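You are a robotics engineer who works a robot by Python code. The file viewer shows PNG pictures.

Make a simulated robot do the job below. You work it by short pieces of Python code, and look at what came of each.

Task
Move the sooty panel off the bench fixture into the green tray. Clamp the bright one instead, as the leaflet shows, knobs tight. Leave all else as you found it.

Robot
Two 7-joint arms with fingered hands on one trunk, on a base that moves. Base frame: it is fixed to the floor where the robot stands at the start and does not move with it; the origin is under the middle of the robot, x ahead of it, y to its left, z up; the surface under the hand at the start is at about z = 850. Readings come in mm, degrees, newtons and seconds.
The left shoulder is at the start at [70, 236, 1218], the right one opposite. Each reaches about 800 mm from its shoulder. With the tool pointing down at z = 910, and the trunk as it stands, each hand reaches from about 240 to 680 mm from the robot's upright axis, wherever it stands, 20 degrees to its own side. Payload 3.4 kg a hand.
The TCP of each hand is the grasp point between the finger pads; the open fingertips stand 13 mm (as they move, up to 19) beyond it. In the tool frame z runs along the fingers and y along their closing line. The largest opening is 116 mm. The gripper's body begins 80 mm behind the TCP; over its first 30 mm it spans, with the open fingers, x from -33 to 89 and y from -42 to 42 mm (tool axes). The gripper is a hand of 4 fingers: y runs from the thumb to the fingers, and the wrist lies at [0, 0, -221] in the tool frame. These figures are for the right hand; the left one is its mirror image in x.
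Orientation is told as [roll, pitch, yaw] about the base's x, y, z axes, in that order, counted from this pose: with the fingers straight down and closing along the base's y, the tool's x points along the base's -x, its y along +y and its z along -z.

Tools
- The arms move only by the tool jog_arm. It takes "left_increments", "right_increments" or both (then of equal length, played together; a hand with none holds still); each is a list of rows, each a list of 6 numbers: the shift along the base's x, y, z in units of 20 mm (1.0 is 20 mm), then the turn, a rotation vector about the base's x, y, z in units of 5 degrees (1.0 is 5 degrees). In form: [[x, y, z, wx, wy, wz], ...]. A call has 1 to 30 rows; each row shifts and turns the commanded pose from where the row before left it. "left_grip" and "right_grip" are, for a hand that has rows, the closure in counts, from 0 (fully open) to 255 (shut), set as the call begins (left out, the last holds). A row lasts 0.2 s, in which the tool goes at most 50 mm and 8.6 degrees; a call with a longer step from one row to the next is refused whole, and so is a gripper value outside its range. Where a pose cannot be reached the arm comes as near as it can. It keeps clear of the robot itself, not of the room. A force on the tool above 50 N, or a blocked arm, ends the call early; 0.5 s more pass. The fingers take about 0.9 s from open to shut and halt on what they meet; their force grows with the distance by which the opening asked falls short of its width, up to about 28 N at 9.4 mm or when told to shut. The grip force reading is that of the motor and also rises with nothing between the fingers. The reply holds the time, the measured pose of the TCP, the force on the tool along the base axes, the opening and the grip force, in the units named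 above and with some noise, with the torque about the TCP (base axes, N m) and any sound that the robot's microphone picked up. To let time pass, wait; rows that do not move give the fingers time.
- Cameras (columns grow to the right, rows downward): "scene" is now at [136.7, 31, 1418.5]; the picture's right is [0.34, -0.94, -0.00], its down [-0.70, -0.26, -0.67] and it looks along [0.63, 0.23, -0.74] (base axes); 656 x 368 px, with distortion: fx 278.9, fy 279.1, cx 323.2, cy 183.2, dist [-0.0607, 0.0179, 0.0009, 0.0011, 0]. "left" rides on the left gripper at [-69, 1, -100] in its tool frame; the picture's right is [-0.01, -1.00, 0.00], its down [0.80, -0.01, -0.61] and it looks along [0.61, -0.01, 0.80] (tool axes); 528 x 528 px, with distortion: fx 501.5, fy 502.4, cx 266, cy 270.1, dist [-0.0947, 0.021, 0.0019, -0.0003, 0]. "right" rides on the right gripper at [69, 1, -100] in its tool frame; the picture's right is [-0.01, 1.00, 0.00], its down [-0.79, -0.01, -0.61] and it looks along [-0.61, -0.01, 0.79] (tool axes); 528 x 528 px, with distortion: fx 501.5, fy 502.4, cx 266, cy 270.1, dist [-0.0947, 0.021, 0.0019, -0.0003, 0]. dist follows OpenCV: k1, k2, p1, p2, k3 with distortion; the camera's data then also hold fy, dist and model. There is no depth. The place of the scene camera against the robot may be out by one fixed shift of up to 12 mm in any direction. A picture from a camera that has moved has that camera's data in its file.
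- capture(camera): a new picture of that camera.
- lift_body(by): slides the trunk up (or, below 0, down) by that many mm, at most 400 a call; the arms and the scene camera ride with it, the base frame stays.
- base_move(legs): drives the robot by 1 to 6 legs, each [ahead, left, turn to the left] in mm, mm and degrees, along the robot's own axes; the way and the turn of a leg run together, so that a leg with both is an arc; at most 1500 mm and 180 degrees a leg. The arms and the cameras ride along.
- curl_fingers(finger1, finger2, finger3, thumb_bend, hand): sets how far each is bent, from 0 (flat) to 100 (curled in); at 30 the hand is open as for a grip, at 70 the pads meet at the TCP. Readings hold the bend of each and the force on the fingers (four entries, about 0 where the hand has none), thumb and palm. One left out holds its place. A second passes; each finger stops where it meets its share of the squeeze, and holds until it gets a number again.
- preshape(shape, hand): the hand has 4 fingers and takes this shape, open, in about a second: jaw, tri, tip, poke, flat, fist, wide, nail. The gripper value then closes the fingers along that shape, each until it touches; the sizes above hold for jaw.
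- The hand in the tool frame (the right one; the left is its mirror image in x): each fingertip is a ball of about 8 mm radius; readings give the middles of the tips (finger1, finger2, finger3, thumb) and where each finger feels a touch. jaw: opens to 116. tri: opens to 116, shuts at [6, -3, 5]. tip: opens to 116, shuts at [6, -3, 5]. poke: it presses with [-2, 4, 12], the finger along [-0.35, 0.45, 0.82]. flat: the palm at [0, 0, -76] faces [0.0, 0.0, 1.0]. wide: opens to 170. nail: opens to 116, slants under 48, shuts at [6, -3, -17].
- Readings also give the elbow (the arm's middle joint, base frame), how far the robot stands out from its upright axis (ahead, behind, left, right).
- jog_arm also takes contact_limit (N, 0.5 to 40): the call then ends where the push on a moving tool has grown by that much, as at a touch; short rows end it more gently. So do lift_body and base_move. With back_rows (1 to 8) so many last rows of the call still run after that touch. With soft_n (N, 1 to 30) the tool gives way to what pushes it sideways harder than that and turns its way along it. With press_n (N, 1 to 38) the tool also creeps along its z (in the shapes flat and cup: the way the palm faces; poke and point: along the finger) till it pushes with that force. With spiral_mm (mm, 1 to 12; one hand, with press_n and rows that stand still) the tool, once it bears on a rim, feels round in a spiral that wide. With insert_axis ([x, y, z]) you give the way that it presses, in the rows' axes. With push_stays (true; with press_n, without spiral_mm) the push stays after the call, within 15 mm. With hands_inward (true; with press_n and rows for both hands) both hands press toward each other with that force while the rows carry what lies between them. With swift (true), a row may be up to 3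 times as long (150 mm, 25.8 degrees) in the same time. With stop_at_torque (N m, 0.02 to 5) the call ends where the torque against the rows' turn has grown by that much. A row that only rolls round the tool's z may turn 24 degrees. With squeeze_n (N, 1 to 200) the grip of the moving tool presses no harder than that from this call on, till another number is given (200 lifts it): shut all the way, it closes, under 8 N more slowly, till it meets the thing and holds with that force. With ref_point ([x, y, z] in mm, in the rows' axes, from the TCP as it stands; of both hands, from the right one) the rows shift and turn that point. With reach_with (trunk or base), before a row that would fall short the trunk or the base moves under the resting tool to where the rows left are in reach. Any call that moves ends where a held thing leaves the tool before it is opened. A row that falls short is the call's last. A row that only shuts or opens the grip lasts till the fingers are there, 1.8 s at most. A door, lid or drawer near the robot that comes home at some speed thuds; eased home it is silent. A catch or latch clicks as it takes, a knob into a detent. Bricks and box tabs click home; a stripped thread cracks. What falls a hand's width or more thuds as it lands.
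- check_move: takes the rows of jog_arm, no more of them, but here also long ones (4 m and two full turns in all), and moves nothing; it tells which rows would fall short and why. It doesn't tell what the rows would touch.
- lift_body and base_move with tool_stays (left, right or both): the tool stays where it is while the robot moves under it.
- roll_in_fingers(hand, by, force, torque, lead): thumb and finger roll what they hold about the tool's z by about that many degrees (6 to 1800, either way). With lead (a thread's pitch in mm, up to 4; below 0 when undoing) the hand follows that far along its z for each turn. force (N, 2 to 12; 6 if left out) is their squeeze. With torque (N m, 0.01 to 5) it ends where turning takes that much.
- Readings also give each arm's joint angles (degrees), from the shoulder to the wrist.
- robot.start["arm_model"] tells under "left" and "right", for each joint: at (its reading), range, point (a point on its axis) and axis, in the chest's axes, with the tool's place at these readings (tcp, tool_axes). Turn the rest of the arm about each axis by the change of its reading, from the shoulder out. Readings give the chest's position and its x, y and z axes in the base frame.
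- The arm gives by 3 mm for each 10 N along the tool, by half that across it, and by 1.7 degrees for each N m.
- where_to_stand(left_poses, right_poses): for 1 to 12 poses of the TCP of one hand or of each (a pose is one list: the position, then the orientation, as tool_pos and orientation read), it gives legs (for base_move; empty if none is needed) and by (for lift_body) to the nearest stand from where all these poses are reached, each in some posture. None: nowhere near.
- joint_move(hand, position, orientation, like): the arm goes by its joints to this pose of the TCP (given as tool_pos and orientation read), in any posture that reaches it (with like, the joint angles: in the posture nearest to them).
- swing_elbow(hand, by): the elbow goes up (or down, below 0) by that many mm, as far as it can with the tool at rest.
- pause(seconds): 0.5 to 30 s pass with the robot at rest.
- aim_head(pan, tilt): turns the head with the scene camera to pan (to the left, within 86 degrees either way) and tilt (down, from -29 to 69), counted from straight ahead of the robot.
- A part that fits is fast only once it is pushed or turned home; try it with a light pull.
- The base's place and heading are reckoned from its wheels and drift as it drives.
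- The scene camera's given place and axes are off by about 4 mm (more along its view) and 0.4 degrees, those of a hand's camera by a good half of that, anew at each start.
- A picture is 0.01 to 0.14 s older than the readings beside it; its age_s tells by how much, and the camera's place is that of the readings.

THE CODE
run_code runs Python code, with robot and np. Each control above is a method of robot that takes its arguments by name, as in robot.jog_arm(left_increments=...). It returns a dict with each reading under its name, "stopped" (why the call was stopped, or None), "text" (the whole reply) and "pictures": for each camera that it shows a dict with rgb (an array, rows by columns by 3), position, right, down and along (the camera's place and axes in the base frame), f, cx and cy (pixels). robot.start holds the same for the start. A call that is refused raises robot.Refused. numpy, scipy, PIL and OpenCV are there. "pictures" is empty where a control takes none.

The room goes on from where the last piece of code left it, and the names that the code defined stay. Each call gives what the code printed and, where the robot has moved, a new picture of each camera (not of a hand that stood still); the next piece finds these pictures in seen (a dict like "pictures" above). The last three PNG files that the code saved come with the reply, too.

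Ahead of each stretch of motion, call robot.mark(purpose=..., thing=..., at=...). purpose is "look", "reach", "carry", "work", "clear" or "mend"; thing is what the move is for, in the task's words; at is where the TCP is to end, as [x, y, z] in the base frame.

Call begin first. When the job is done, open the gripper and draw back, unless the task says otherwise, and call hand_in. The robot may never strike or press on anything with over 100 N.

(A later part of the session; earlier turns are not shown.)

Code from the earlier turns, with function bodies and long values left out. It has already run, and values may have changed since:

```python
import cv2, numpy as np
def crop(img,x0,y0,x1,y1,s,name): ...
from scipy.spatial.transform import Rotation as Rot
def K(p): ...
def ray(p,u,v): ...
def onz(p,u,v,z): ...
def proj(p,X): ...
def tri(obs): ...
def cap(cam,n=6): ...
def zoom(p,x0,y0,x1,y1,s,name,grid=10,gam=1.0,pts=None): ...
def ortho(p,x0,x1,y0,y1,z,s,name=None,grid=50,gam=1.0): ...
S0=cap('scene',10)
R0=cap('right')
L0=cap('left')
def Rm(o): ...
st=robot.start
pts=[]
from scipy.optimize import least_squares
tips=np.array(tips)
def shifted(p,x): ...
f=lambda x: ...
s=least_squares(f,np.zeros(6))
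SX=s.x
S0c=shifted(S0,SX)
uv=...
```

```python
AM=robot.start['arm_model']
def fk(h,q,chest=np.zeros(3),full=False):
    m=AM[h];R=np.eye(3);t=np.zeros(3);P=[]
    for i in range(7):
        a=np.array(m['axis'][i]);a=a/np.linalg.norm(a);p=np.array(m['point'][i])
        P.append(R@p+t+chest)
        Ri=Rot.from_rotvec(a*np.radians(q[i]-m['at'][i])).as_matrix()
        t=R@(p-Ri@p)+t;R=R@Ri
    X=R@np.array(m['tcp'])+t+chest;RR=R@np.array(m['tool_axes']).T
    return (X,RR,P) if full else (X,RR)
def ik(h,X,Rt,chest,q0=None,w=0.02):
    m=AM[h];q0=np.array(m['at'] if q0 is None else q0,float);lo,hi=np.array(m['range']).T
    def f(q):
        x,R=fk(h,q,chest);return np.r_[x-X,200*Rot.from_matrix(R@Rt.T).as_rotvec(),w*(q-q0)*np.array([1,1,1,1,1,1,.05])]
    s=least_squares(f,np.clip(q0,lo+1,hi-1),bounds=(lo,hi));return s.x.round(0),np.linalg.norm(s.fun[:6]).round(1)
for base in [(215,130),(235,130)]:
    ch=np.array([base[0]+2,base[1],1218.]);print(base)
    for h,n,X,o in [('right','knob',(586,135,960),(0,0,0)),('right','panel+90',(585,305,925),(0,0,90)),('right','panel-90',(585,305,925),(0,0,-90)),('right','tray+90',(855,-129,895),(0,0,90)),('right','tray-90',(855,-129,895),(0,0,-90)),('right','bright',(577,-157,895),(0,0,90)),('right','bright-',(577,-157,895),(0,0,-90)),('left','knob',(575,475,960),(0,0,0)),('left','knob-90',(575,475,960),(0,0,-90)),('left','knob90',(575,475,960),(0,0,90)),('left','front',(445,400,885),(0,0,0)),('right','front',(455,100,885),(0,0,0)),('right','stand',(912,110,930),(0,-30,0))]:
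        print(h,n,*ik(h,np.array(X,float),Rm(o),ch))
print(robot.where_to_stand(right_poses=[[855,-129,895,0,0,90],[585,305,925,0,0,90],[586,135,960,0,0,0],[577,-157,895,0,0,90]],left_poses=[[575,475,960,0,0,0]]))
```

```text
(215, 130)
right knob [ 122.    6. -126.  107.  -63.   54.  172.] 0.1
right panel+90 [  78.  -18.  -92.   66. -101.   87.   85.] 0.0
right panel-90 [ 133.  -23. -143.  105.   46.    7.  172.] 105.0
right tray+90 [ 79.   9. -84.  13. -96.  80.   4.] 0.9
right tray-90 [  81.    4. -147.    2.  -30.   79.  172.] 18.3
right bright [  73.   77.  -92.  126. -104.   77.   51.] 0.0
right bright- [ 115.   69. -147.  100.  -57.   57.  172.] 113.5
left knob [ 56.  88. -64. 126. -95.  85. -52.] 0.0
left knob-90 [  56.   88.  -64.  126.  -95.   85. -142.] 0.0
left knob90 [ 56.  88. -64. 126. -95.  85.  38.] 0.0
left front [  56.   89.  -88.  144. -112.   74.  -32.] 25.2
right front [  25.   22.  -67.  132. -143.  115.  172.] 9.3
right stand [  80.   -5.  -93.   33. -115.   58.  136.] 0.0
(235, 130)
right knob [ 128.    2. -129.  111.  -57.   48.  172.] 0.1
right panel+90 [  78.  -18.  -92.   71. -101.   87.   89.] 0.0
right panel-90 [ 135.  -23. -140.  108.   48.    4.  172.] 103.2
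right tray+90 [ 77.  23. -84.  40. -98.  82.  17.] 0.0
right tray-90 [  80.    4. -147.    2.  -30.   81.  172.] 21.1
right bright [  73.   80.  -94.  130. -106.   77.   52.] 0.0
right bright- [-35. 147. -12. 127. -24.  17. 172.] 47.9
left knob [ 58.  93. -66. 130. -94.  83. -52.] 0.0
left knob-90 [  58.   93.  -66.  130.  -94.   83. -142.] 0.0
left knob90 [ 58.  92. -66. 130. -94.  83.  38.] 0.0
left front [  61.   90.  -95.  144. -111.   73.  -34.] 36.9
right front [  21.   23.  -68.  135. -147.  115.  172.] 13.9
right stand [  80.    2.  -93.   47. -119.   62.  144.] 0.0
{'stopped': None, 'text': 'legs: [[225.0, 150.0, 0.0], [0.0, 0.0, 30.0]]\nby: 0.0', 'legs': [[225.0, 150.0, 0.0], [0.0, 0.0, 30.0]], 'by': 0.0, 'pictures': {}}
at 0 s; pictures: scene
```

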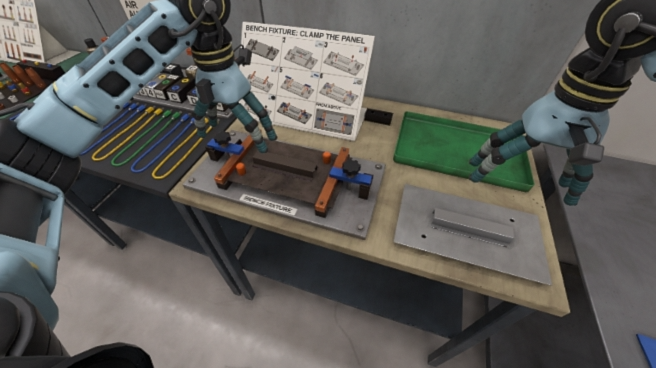

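```python
for base in [(228,165,1218),(228,165,1160)]:
    ch=np.array([base[0]+2,base[1],base[2]*1.]);print(base)
    for h,n,X,o in [('right','knob',(586,135,960),(0,0,30)),('right','knob hi',(586,135,1050),(0,0,30)),('right','panel+90',(585,305,925),(0,0,90)),('right','panel hi',(585,305,1030),(0,0,90)),('right','tray+90',(855,-129,895),(0,0,90)),('right','bright',(577,-157,895),(0,0,90)),('left','knob',(575,475,960),(0,0,0)),('left','knob hi',(575,475,1060),(0,0,0)),('left','back',(745,400,885),(0,0,90)),('left','pin',(527,395,930),(0,0,90)),('left','front',(500,500,895),(0,0,90)),('right','front',(500,100,895),(0,0,90)),('right','stand',(912,110,930),(0,-30,0))]:
        print(h,n,*ik(h,np.array(X,float),Rm(o),ch))
for P in [[[855,-129,895,0,0,90]],[[855,-129,895,0,0,90],[585,305,925,0,0,90]],[[585,305,925,0,0,90]]]:
    print(robot.where_to_stand(right_poses=P)['text'])
```

```text
(228, 165, 1218)
right knob [ 80.  26. -87. 115. -99.  92. 149.] 0.0
right knob hi [ 88.  25. -79. 115. -87. 100. 150.] 0.0
right panel+90 [  78.  -10.  -92.   80. -101.   88.   90.] 0.0
right panel hi [ 89. -10. -83.  81. -92.  97.  91.] 0.0
right tray+90 [ 78.  22. -84.  32. -97.  81.   9.] 0.0
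right bright [  74.   84.  -94.  127. -104.   75.   44.] 0.0
left knob [ 55.  85. -62. 131. -96.  87. -44.] 0.0
left knob hi [ 65.  84. -52. 130. -83. 102. -44.] 0.0
left back [  57.   42.  -63.   86. -114.   91.   38.] 0.0
left pin [  49.   76.  -65.  143. -107.   89.   65.] 0.0
left front [  52.  101.  -80.  141. -107.   68.   44.] 0.0
right front [  72.   34.  -98.  133. -112.   87.  100.] 0.0
right stand [  80.    7.  -92.   51. -119.   61.  142.] 0.0
(228, 165, 1160)
right knob [ 85.  26. -82. 116. -91.  98. 149.] 0.0
right knob hi [ 94.  24. -73. 112. -80. 105. 150.] 0.0
right panel+90 [ 84.  -9. -87.  82. -96.  93.  91.] 0.0
right panel hi [ 95. -11. -79.  79. -87. 101.  90.] 0.0
right tray+90 [ 83.  26. -83.  39. -97.  88.  13.] 0.0
right bright [ 80.  87. -89. 130. -96.  84.  43.] 0.0
left knob [ 61.  86. -57. 132. -88.  95. -44.] 0.0
left knob hi [ 71.  79. -45. 126. -77. 113. -41.] 0.0
left back [  62.   43.  -61.   89. -110.   98.   39.] 0.0
left pin [ 57.  76. -58. 144. -95.  96.  66.] 2.4
left front [ 62. 105. -76. 144. -96.  77.  40.] 2.3
right front [  78.   34.  -90.  136. -102.   92.  101.] 0.0
right stand [  85.    9.  -89.   55. -117.   67.  141.] 0.0
legs: [[375.0, 0.0, 0.0]]
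by: 0.0
legs: [[375.0, 150.0, 0.0]]
by: 0.0
legs: [[225.0, 225.0, 0.0]]
by: 0.0
at 0 s; pictures: scene
```

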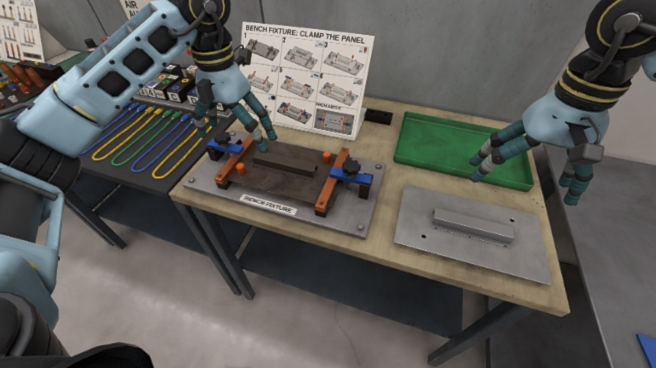

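```python
LAST={}
def show(r,hands=('left','right')):
    LAST.update({k:v for k,v in r.items() if k not in('pictures','text')})
    print('t',r.get('t'),'stopped:',r.get('stopped'))
    for h in hands:
        if h+'_tool_pos' in r:
            print(h,'pos',r[h+'_tool_pos'],'ori',r[h+'_orientation'],'F',r[h+'_contact_force'],'T',r[h+'_ft_torque'],'w',r[h+'_width'],'gf',r[h+'_grasp_force'],'ff',r[h+'_finger forces'],'q',r[h+'_joint angles'])
    known=('t:','left_','right_','trunk travel','robot x','stands out','chest','head pan')
    for l in r['text'].split('\n'):
        if l and not l.startswith(known): print('  |',l)
robot.mark(purpose='reach',thing='bench fixture',at=[730,10,1108])
r=robot.base_move(legs=[[223,158,0]]);print(r['text'])
r=robot.aim_head(pan=10,tilt=58);show(r)
```

```text
t: 2.7
left_tool_pos: [701.3, 491.8, 1088.4]
left_orientation: [0.0, 0.1, 0.2]
left_contact_force: [-0.4, 0.2, 0.4]
left_ft_torque: [0.01, -0.03, 0.01]
left_width: 115.8
left_grasp_force: 0.1
left_shape: jaw
left_bend: [30.0, 30.0, 30.0, 30.0]
left_finger forces: [0.1, 0.1, 0.0, 0.0, 0.0, 0.0]
left_fingertips: [[-19.5, 66.2, 5.1], [18.9, 66.3, 4.6], [19.0, -66.2, 4.6], [-19.2, -66.0, 5.1]]
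left_joint angles: [71.6, 59.8, -50.0, 97.4, -96.7, 114.7, -57.1]
left_elbow: [451.7, 615.4, 1185.5]
right_tool_pos: [732.0, 9.3, 1109.5]
right_orientation: [0.0, 0.1, 0.2]
right_contact_force: [-0.1, -0.8, 0.1]
right_ft_torque: [0.02, 0.01, -0.02]
right_width: 115.9
right_grasp_force: 0.0
right_shape: jaw
right_bend: [30.0, 30.0, 30.0, 30.0]
right_finger forces: [0.1, 0.0, 0.1, 0.0, 0.0, 0.0]
right_fingertips: [[18.7, 65.5, 5.2], [-19.2, 66.2, 5.3], [-19.1, -66.9, 5.0], [19.2, -66.2, 5.5]]
right_joint angles: [94.2, 34.2, -75.8, 87.7, -87.1, 106.7, 144.4]
right_elbow: [539.0, -210.7, 1243.8]
trunk travel left (down, up): [-725.0, 215.0]
robot x, y, heading: [226.2, 155.8, -0.1]
stands out: [571.0, 263.0, 535.0, 438.0]
chest position: [229.8, 156.1, 1218.7]
chest axes: [[1.0, 0.0026, -0.0026], [-0.0026, 1.0, -0.0004], [0.0026, 0.0004, 1.0]]
head pan, tilt: [20.1, 47.9]
t 3.9 stopped: None
left pos [701.8, 492.1, 1088.0] ori [-0.1, 0.1, 0.2] F [0.1, -0.5, -1.0] T [-0.02, 0.01, -0.02] w 115.8 gf 0.1 ff [0.0, 0.1, 0.0, 0.1, 0.0, 0.0] q [71.6, 59.8, -50.0, 97.4, -96.7, 114.7, -57.1]
right pos [732.5, 9.7, 1109.2] ori [-0.1, 0.1, 0.2] F [0.0, -0.4, -0.7] T [0.0, -0.04, 0.01] w 115.9 gf 0.1 ff [0.0, 0.1, 0.0, 0.1, 0.1, 0.0] q [94.2, 34.2, -75.8, 87.7, -87.1, 106.7, 144.3]
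at 4 s; pictures: scene, right, left
```

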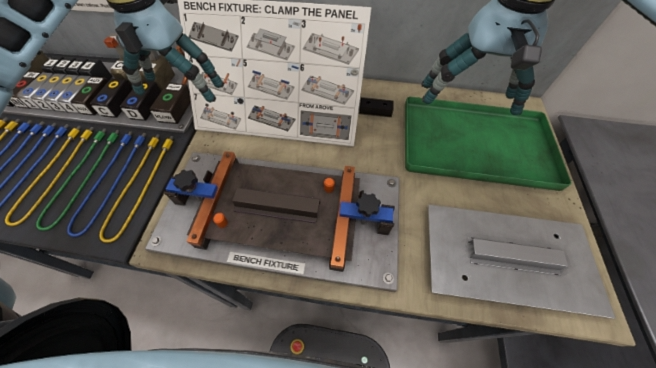

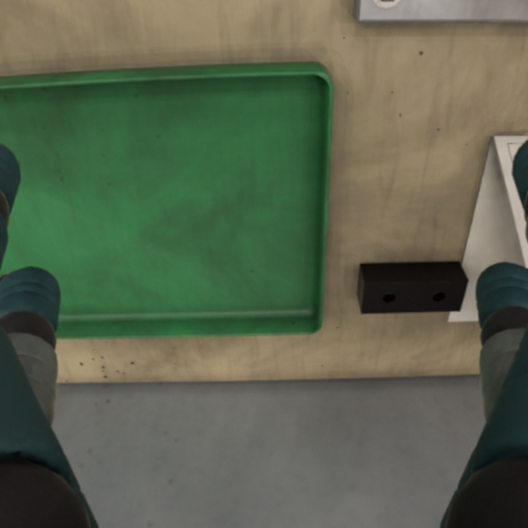

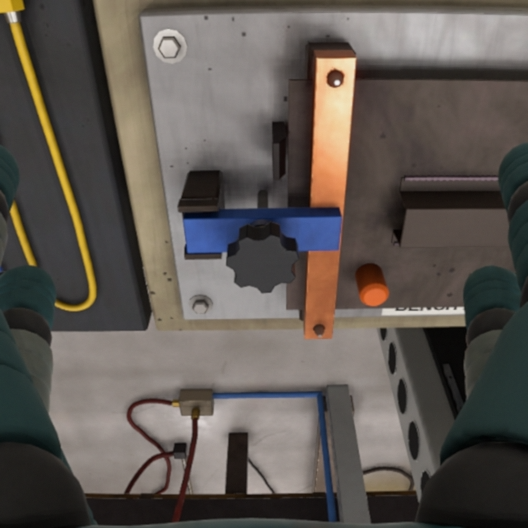

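```python
S1=cap('scene',8);R1=cap('right');L1=cap('left')
zoom(L1,160,100,400,350,5,'a.png',gam=.65)
zoom(S1,180,0,400,150,6,'b.png')
zoom(S1,135,140,410,300,5,'c.png',gam=.7)
print({k:S1[k] for k in ['position','right','down','along']})
```

```text
{'position': array([ 355.3,  169.6, 1404.1]), 'right': array([ 1.755e-01, -9.845e-01,  1.000e-04]), 'down': array([-0.8366, -0.1492, -0.5272]), 'along': array([ 0.519 ,  0.0924, -0.8498])}
at 4 s; pictures: a.png, b.png, c.png
```

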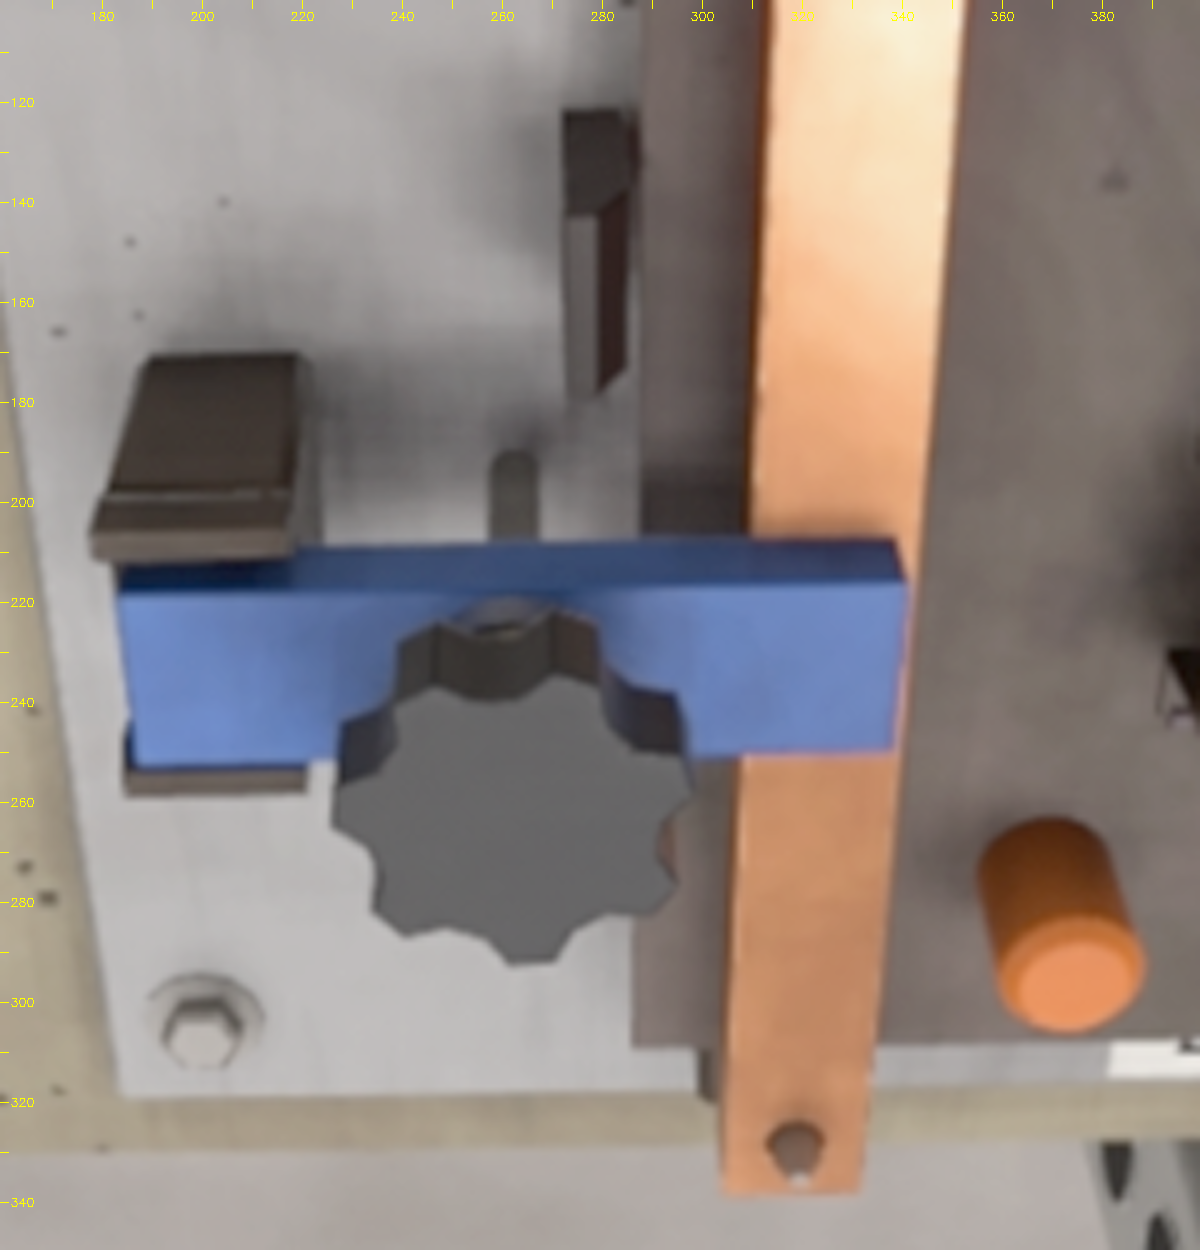

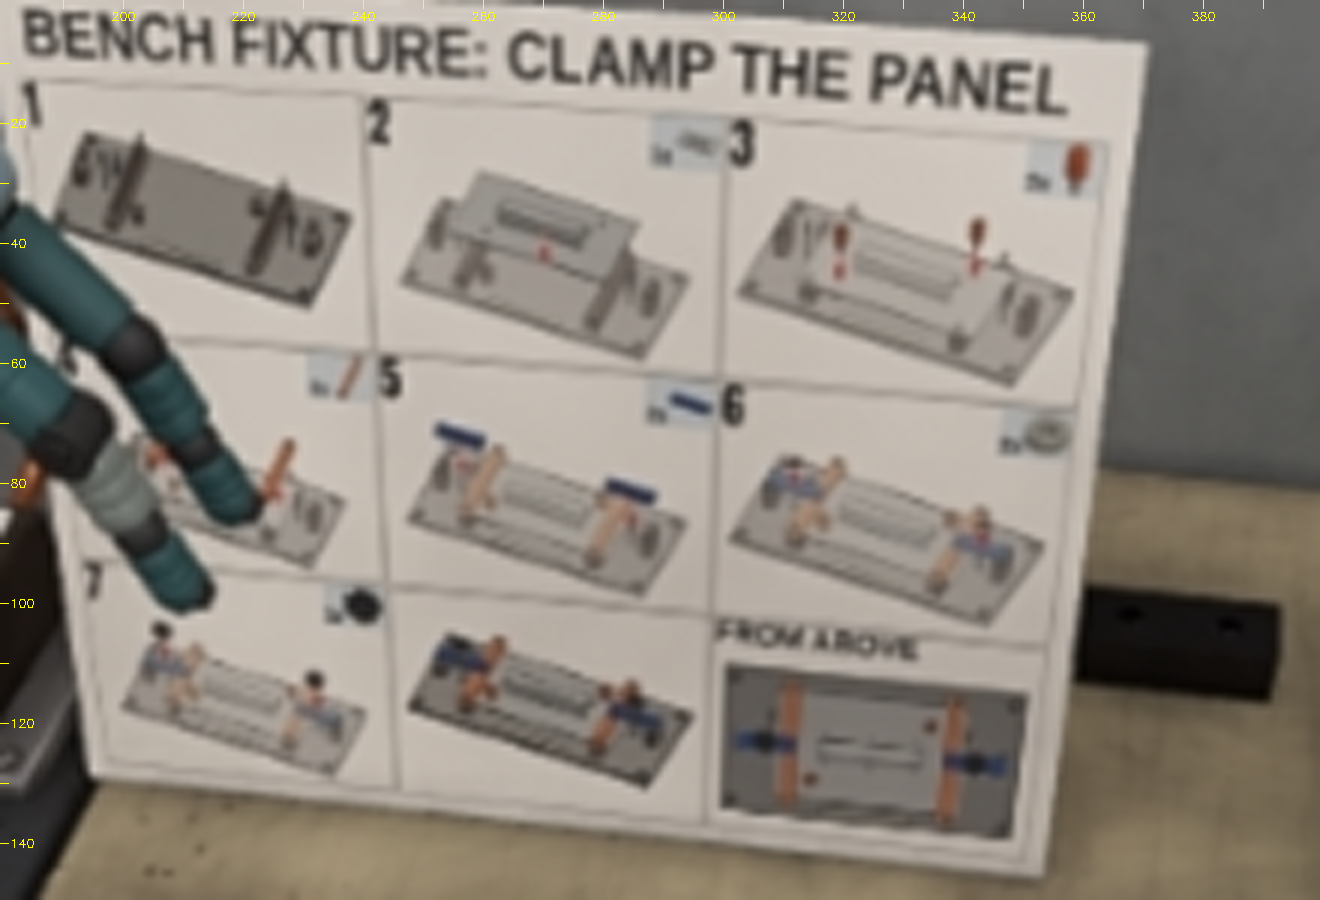

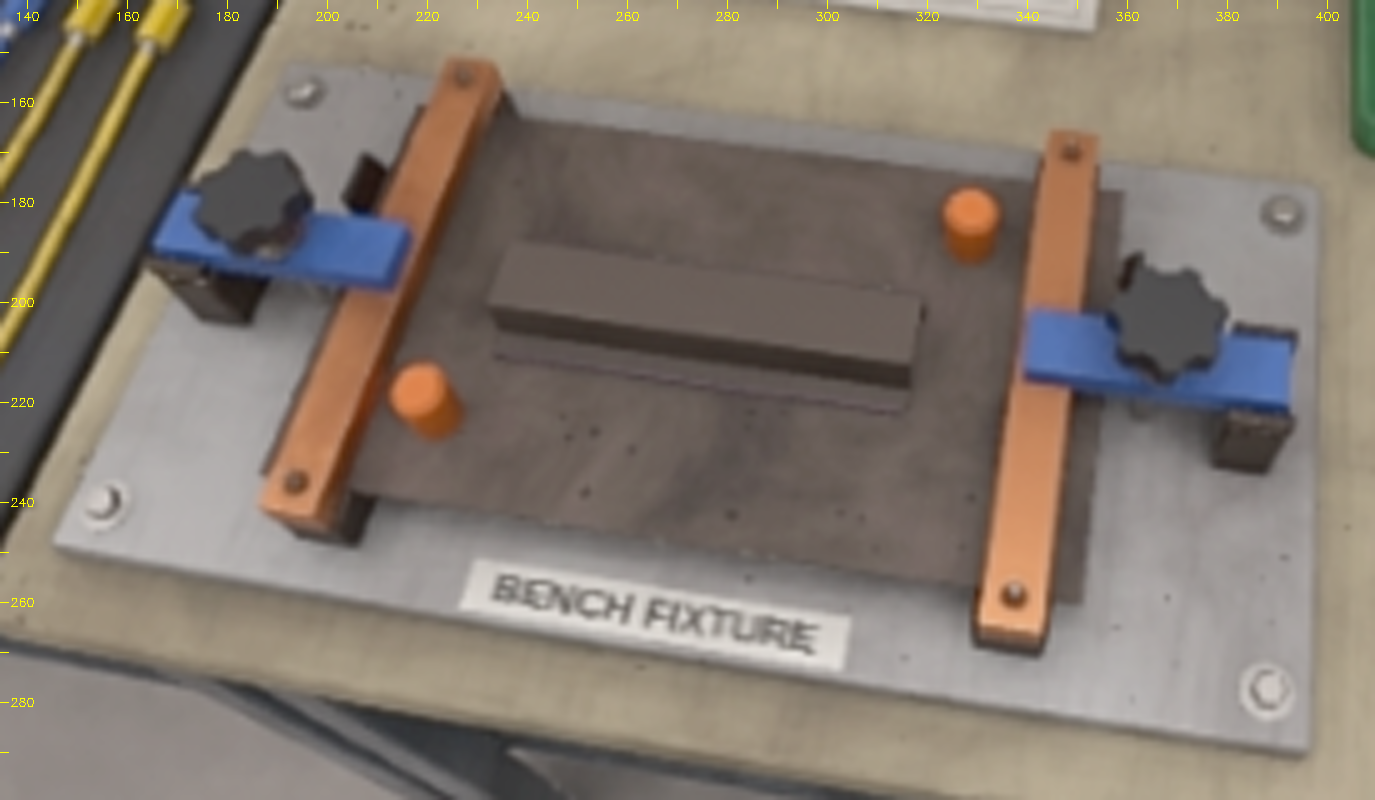

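```python
S1c=shifted(S1,SX)
tips1=[]
for h in ['left','right']:
    for t in LAST[h+'_fingertips']:
        tips1.append(np.array(LAST[h+'_tool_pos'])+Rm(LAST[h+'_orientation'])@np.array(t))
print(proj(S1c,tips1).round(1))
zoom(S1,110,40,240,130,8,'a.png',pts=proj(S1c,tips1))
zoom(S1,400,40,560,130,8,'b.png',pts=proj(S1c,tips1))
for n,a,b in [('knobL',(185.3,179.7),(262,263.2)),('pinL',(218.5,217.5),(373.8,296.5)),('dowel LN',(193.7,235.7),(319.5,335)),('dowel LF',(227,154.3),(337,81)),('bolt LF',(195,157),(169.5,47.5)),('bolt LN',(154.3,239.7),(199.8,307.5)),('strap toe near top',(213.3,192.5),(338.5,250)),('strap toe far top',(216.7,184.3),(340.8,216.3)),('strap heel near',(164.5,186),(186.8,252.8)),('plate LN',(145,248),(183.5,318.5)),('plate LF',(191,152),(140.5,13)),('bar near l',(186.5,238),(304,338)),('bar near r',(199.5,241),(331.5,338))]:
    print(n,*[np.round(x,1) for x in tri([(S1c,*a),(L1,*b)])])
zoom(L1,100,0,528,350,3,'c.png',gam=.7)
```

```text
[[149.6  74.9]
 [138.3  88.6]
 [208.7  95.9]
 [217.3  81.4]
 [427.8  98.4]
 [426.5  82.6]
 [511.1  93.1]
 [515.4 110.1]]
knobL [592.2 490.5 947. ] [2.6 2.6]
pinL [539.8 411.  915.7] [2.1 2.1]
dowel LN [497.8 446.  911.9] [2.5 2.5]
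dowel LF [689.1 450.9 910.9] [2. 2.]
bolt LF [696.5 548.  870.7] [2. 2.]
bolt LN [487.4 544.  871. ] [1.1 1.1]
strap toe near top [585.8 439.9 922.3] [4.1 4.1]
strap toe far top [607.7 441.3 918. ] [2.7 2.7]
strap heel near [582.6 540.2 925.2] [1. 1.]
plate LN [469.1 559.8 864.6] [1.7 1.7]
plate LF [714.  566.6 864.5] [0.2 0.2]
bar near l [491.9 458.  909.9] [1.8 1.8]
bar near r [490.9 434.6 907.3] [3.7 3.7]
at 4 s; pictures: a.png, b.png, c.png
```

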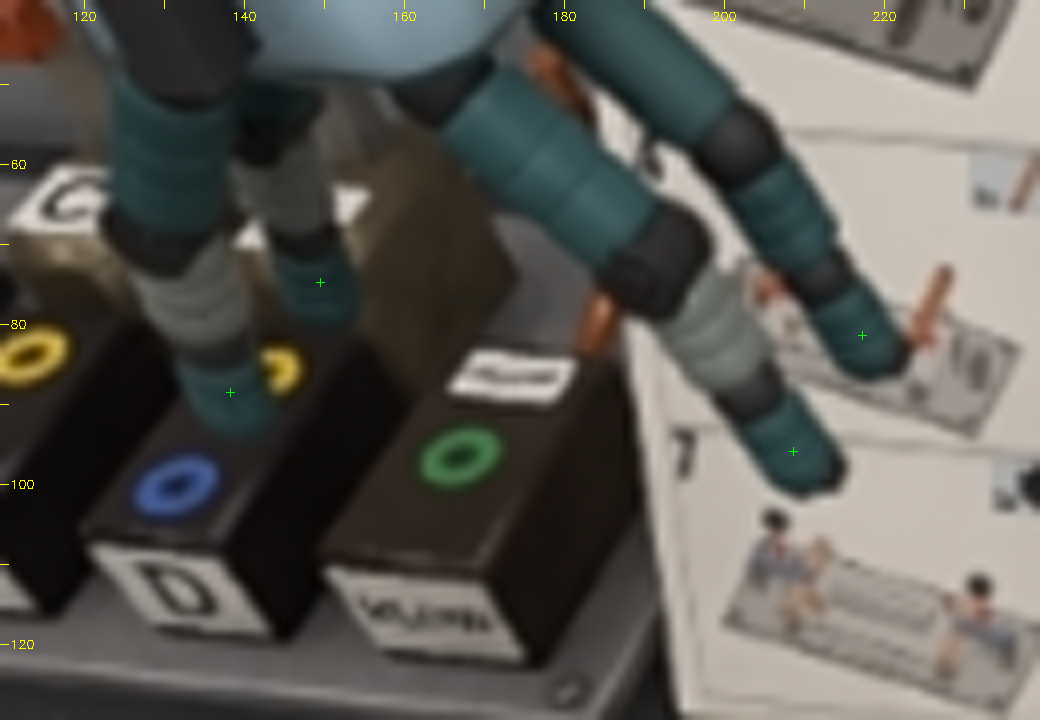

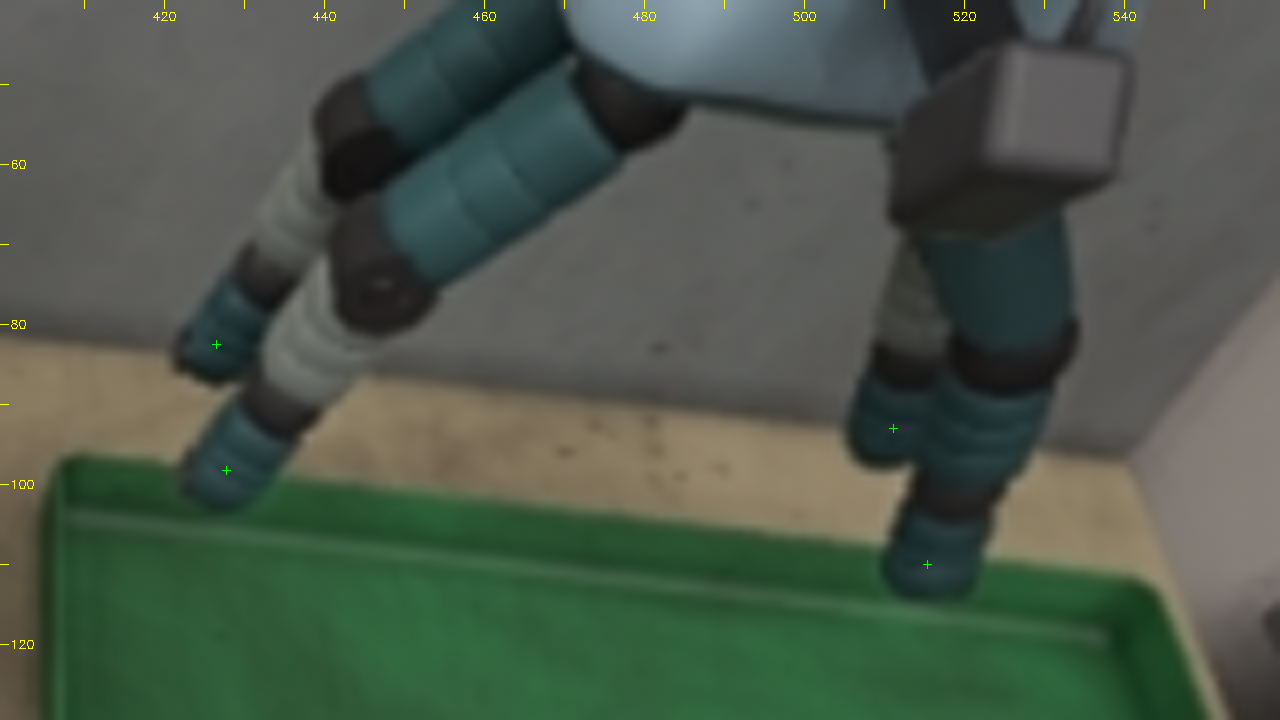

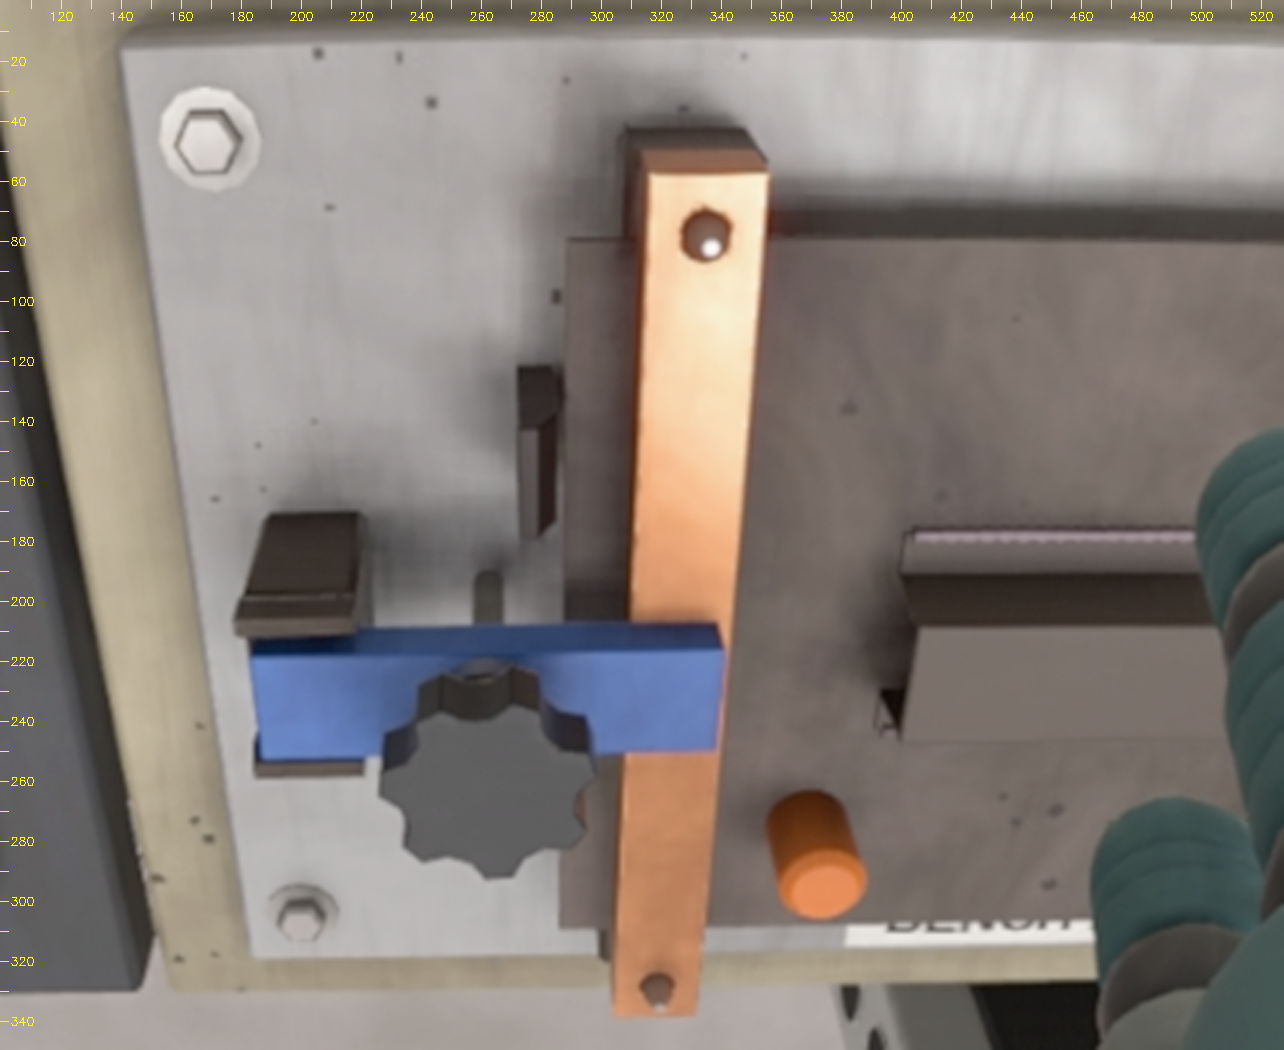

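```python
zoom(R1,280,0,528,390,3,'a.png',gam=.55)
zoom(S1,340,70,620,330,5,'b.png',gam=.8)
zoom(S0,360,90,570,300,6,'c.png',gam=.8)
```

```text
at 4 s; pictures: a.png, b.png, c.png
```

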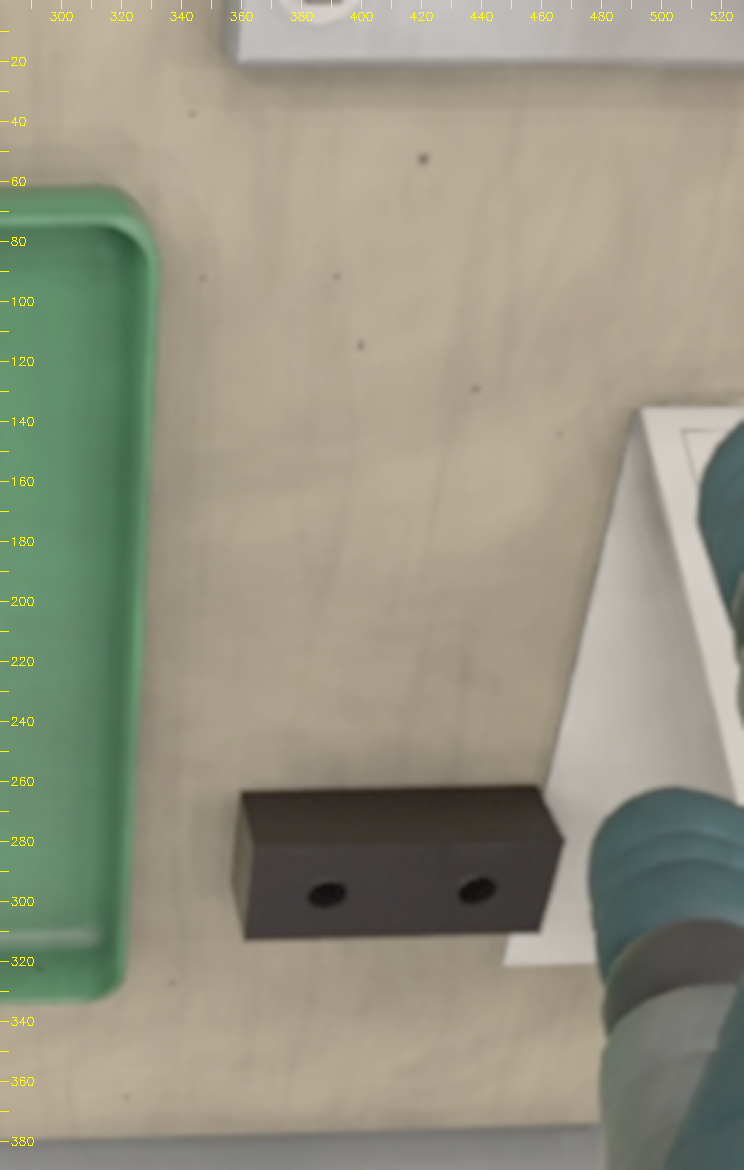

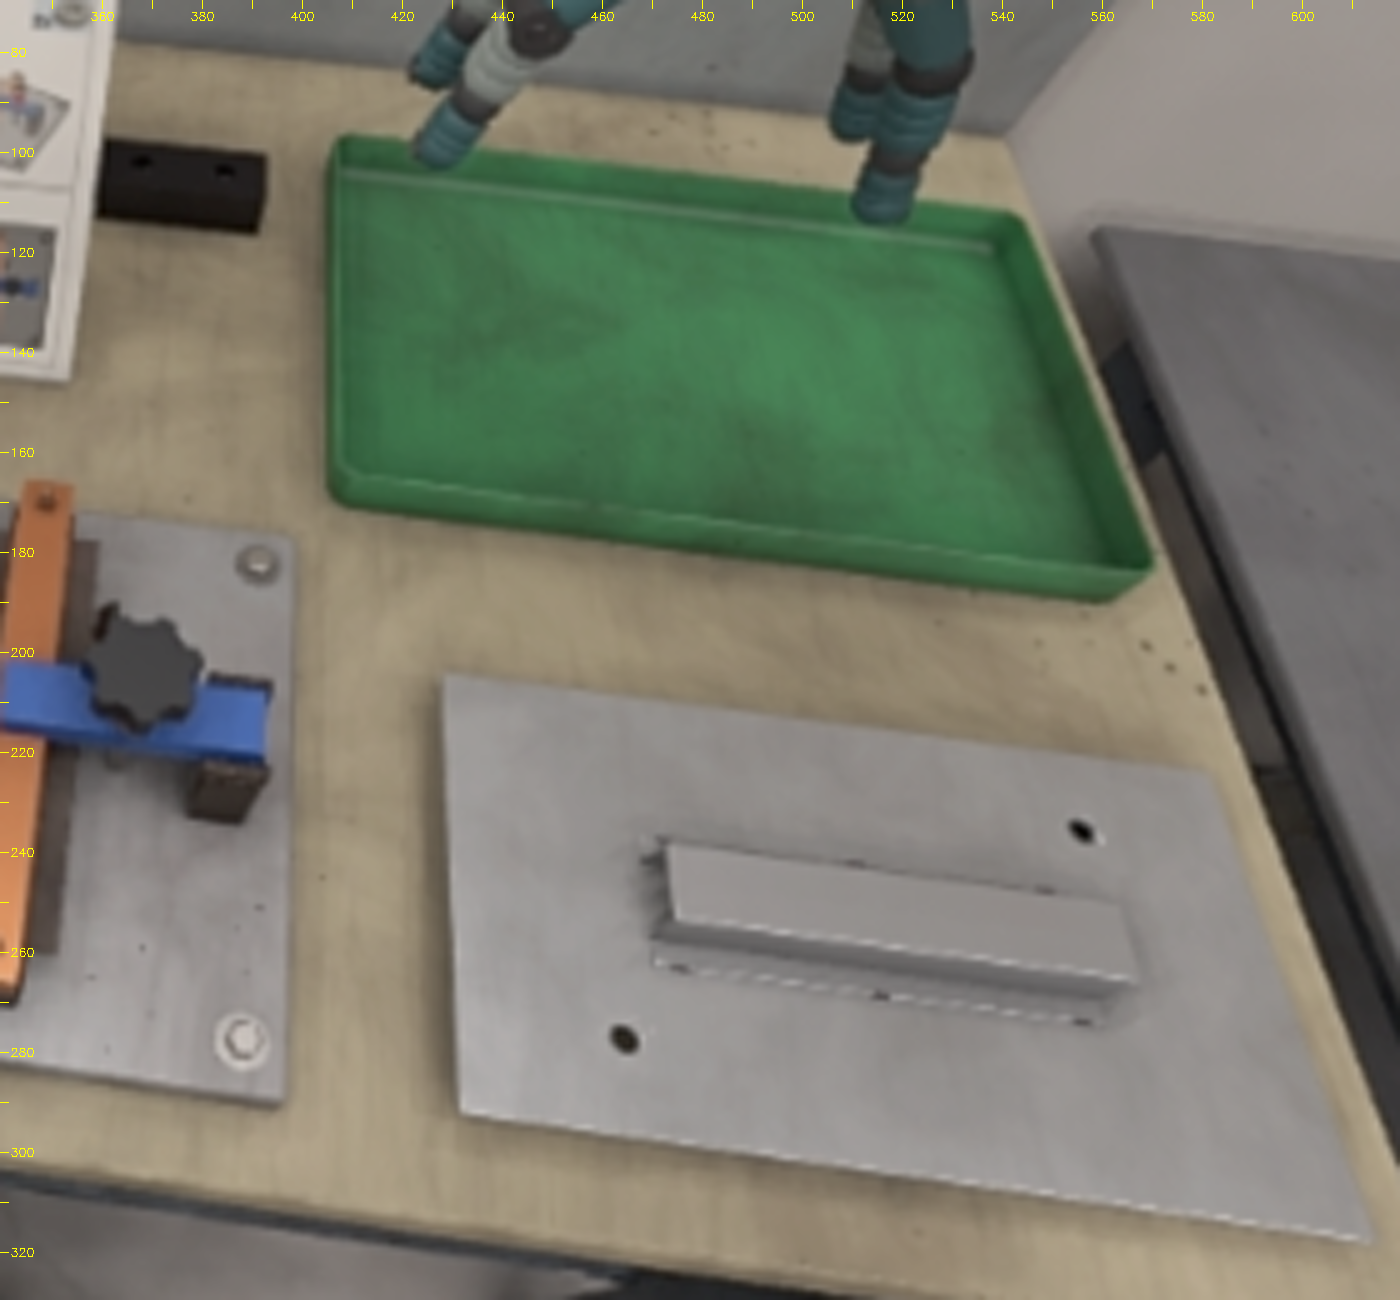

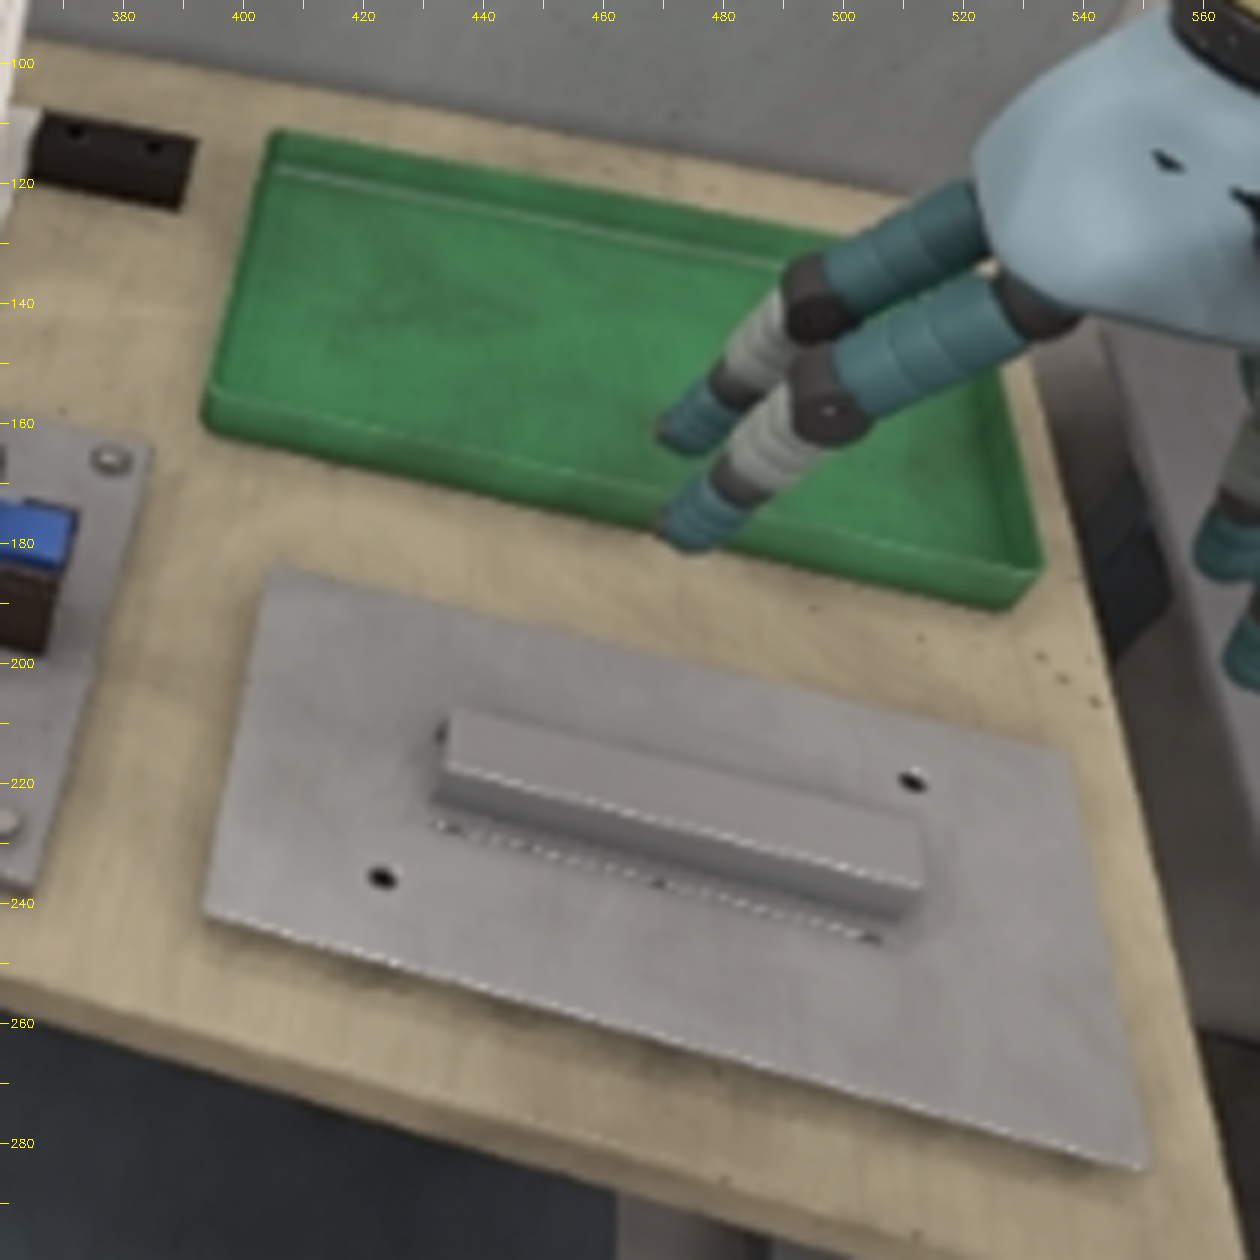

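```python
PICS={'S0':('scene',S0,0),'R0':('right',R0,0),'L0':('left',L0,0),'S1':('scene',S1,1),'R1':('right',R1,1),'L1':('left',L1,1)}
OBS={
'bh_nl':{'S0':(423.2,235.8),'R0':(401,54.7),'S1':(464.5,277.3)},
'bh_fr':{'S0':(511.6,219.6),'R0':(131.5,209.3),'S1':(555.8,235.7)},
'bp_fl':{'S0':(404.3,184),'R0':(455,238),'S1':(428,204.3)},
'bp_fr':{'S0':(537.5,215.5),'R0':(66,249),'S1':(581.5,224.3)},
'bp_nl':{'S0':(393.3,241.7),'S1':(431.3,292)},
'bp_nr':{'S0':(550.7,284.6),'S1':(614.3,318)},
'weld_m':{'S0':(469.2,236.7),'R0':(251.7,102.7),'S1':(515.8,268.7)},
'weld_r':{'S0':(504.7,245.7),'R0':(142,107),'S1':(556,274)},
'weld_l':{'S0':(434.5,227.6),'R0':(362.5,99.7),'S1':(475.6,263.3)},
'rib_nr':{'S0':(513.3,237.5),'R0':(124.3,135),'S1':(567,266.5)},
'rib_nl':{'S0':(433.7,217.3),'R0':(380.3,126.7),'S1':(474.5,253.3)},
'rib_fl':{'R0':(376,168),'S1':(472.7,237.7)},
'rib_fr':{'R0':(133,175.5),'S1':(563,250)},
'spot1':{'S0':(533,199),'R0':(81.7,299.7),'S1':(568.8,198.8)},
'spot2':{'S0':(536.6,202.6),'R0':(71,291.7),'S1':(573.5,203)},
'spot3':{'S0':(495.3,191),'R0':(179,295.7),'S1':(527.5,194)},
'spot4':{'S0':(369.8,158),'R1':(420.7,52.5),'S1':(377,169.2)},
'st_h1':{'S0':(372,111.5),'R1':(438.7,296.3),'S1':(367.7,101.8)},
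'st_h2':{'S0':(385,114),'R1':(388.5,297.7),'S1':(384.6,103.6)},
'st_foot':{'S0':(389.5,124.7),'R1':(360,263.7),'S1':(391.2,116.3)},
'st_fr':{'S0':(392.7,112.7),'R1':(361,312.7),'S1':(393,100.5)},
'leaf':{'S0':(354.5,140.5),'R1':(492.5,135.3),'S1':(353.5,145.7)},
'plate_RF':{'S0':(384.7,163.7),'R1':(358.7,20),'S1':(398.5,177.3)},
'knobL':{'S0':(222,137),'S1':(185.3,179.7),'L1':(262,263.2)},
'pinL':{'S0':(240,164.5),'S1':(218.5,217.5),'L1':(373.8,296.5)},
'dowLN':{'S0':(219,174.3),'S1':(193.7,235.7),'L1':(319.5,335)},
'dowLF':{'S1':(227,154.3),'L1':(337,81)},
'boltLF':{'S0':(232,132.7),'S1':(195,157),'L1':(169.3,47.3)},
'boltLN':{'S0':(190.7,179),'S1':(154.3,239.7),'L1':(199.8,307.5)},
'plate_LN':{'S0':(182.7,184.7),'S1':(145,248),'L1':(183.5,318.5)},
'strapL_heel':{'S0':(206.5,144),'S1':(164.5,186),'L1':(186.8,252.8)},
'knobR':{'S0':(351,165.5),'S1':(368,203.2)},
'pinR':{'S0':(326.3,153.7),'S1':(328.8,181.5)},
'dowRN':{'S0':(321,201.7),'S1':(337.5,258)},
'dowRF':{'S0':(344,148.7),'S1':(348.7,169.5)},
'boltRF':{'S0':(378,165.5),'S1':(391.2,182)},
'boltRN':{'S0':(360,226.3),'S1':(388.2,277.5)},
}
KNOWN=[('S0',tips,uv),('S1',np.array(tips1),np.array([(149.6,75),(138.3,88.8),(208.7,96),(217.3,81.6),(427.6,98.2),(426.5,82.6),(510.8,93),(515.4,109.5)]))]
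def corr(cam,p,stand,x):
    i={'scene':0,'left':6,'right':12}[cam]
    A=np.stack([p['right'],p['down'],p['along']],1)
    q=dict(p);pos=p['position']+A@x[i:i+3]
    A=A@Rot.from_rotvec(np.radians(x[i+3:i+6])).as_matrix()
    if cam=='scene': pos=pos+x[18:21]
    if stand==0:
        R=Rot.from_rotvec([0,0,np.radians(x[23])]).as_matrix();pos=R@pos+np.r_[x[21:23],0];A=R@A
    q['position']=pos;q['right'],q['down'],q['along']=A.T
    return q
SIG=np.array([3,3,5,.3,.3,.3]+[1.5,1.5,2.5,.2,.2,.2]*2+[7,7,7,4,4,.4])
def bundle(x0=None,verbose=True):
    names=[n for n in OBS if len(OBS[n])>1]
    x0=np.zeros(24) if x0 is None else x0
    P0=[tri([(corr(PICS[k][0],PICS[k][1],PICS[k][2],x0),*v) for k,v in OBS[n].items()])[0] for n in names]
    idx={k:[i for i,n in enumerate(names) if k in OBS[n]] for k in PICS}
    def f(z):
        x=z[:24];P=z[24:].reshape(-1,3);res=[x/SIG]
        for k,(cam,p,stand) in PICS.items():
            if idx[k]:
                res.append(((proj(corr(cam,p,stand,x),P[idx[k]])-np.array([OBS[names[i]][k] for i in idx[k]]))/(0.4 if cam=='scene' else 0.9)).ravel())
        for k,X,u in KNOWN:
            cam,p,stand=PICS[k];res.append(((proj(corr(cam,p,1,x),X)-u)/0.8).ravel())
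        return np.concatenate(res)
    s=least_squares(f,np.r_[x0,np.ravel(P0)],loss='soft_l1')
    x=s.x[:24];P=dict(zip(names,s.x[24:].reshape(-1,3)))
    if verbose:
        print('rms',np.sqrt(np.mean(s.fun**2)).round(2));print(x.round(2))
        for n in names: print(n,P[n].round(1),{k:np.linalg.norm(proj(corr(*PICS[k],x),P[n])[0]-v).round(1).item() for k,v in OBS[n].items()})
    return x,P
CX,PT=bundle()
```

```text
rms 92.65
[ 1.88  1.45  7.46 -0.11  0.02 -0.27  5.06 -1.13 -3.11  0.11  0.21 -0.06
 -0.13  6.63 -1.51 -0.15 -0.27 -0.32  2.95  4.55  1.    0.77 -1.19  0.11]
bh_nl [524.  -63.5 878.9] {'S0': 0.2, 'R0': 0.2, 'S1': 0.1}
bh_fr [ 638.  -254.9  881.7] {'S0': 0.2, 'R0': 0.3, 'S1': 0.1}
bp_fl [666.1   2.1 877.9] {'S0': 0.4, 'R0': 0.4, 'S1': 0.1}
bp_fr [ 674.4 -316.4  881.5] {'S0': 0.4, 'R0': 0.9, 'S1': 0.1}
bp_nl [488.1  -3.2 876.1] {'S0': 0.1, 'S1': 0.1}
bp_nr [ 495.6 -318.8  882.7] {'S0': 0.1, 'S1': 0.1}
weld_m [ 555.2 -160.3  882.1] {'S0': 0.2, 'R0': 0.1, 'S1': 0.1}
weld_r [ 557.  -234.3  883.5] {'S0': 0.0, 'R0': 0.2, 'S1': 0.1}
weld_l [553.6 -85.6 880.5] {'S0': 0.5, 'R0': 0.4, 'S1': 0.1}
rib_nr [ 568.4 -243.3  903.4] {'S0': 0.3, 'R0': 0.4, 'S1': 0.5}
rib_nl [565.  -75.8 900.1] {'S0': 0.4, 'R0': 0.5, 'S1': 0.1}
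rib_fl [595.  -75.2 899.8] {'R0': 0.7, 'S1': 0.4}
rib_fr [ 597.6 -241.9  905. ] {'R0': 0.4, 'S1': 0.2}
spot1 [ 748.9 -326.5  860. ] {'S0': 0.2, 'R0': 0.4, 'S1': 0.1}
spot2 [ 739.5 -334.6  859.7] {'S0': 0.1, 'R0': 0.4, 'S1': 0.1}
spot3 [ 745.2 -233.2  858.3] {'S0': 0.1, 'R0': 0.4, 'S1': 0.2}
spot4 [753.1 112.9 855. ] {'S0': 0.1, 'R1': 0.1, 'S1': 0.1}
st_h1 [951.9 157.3 879.7] {'S0': 0.1, 'R1': 0.2, 'S1': 0.2}
st_h2 [952.5 112.5 880.6] {'S0': 0.3, 'R1': 0.3, 'S1': 0.3}
st_foot [933.9  88.9 856.1] {'S0': 0.4, 'R1': 0.2, 'S1': 0.2}
st_fr [971.2  90.4 879.3] {'S0': 0.2, 'R1': 0.4, 'S1': 0.4}
leaf [811.3 176.7 858.1] {'S0': 0.2, 'R1': 0.3, 'S1': 0.1}
plate_RF [729.9  65.4 869.4] {'S0': 0.2, 'R1': 0.3, 'S1': 0.5}
knobL [594.1 486.1 948.7] {'S0': 0.2, 'S1': 0.4, 'L1': 0.8}
pinL [542.8 406.3 918.4] {'S0': 0.8, 'S1': 0.4, 'L1': 0.3}
dowLN [500.1 441.2 913.9] {'S0': 0.2, 'S1': 0.4, 'L1': 0.5}
dowLF [691.5 446.7 913.1] {'S1': 0.1, 'L1': 0.1}
boltLF [698.6 544.  871.2] {'S0': 0.1, 'S1': 0.0, 'L1': 0.1}
boltLN [489.  538.8 871.7] {'S0': 0.2, 'S1': 0.5, 'L1': 0.5}
plate_LN [470.3 554.7 864.6] {'S0': 0.8, 'S1': 0.3, 'L1': 0.3}
strapL_heel [583.5 535.8 924.6] {'S0': 1.6, 'S1': 0.9, 'L1': 1.0}
knobR [604.  134.  954.8] {'S0': 0.1, 'S1': 0.1}
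pinR [656.6 213.8 922. ] {'S0': 0.1, 'S1': 0.1}
dowRN [507.8 172.7 915.8] {'S0': 0.0, 'S1': 0.0}
dowRF [696.3 178.1 917.6] {'S0': 0.1, 'S1': 0.1}
boltRF [708.9  81.5 876.3] {'S0': 0.0, 'S1': 0.0}
boltRN [500.   75.7 878.2] {'S0': 0.1, 'S1': 0.1}
at 4 s; pictures: none, as the robot has not moved
```

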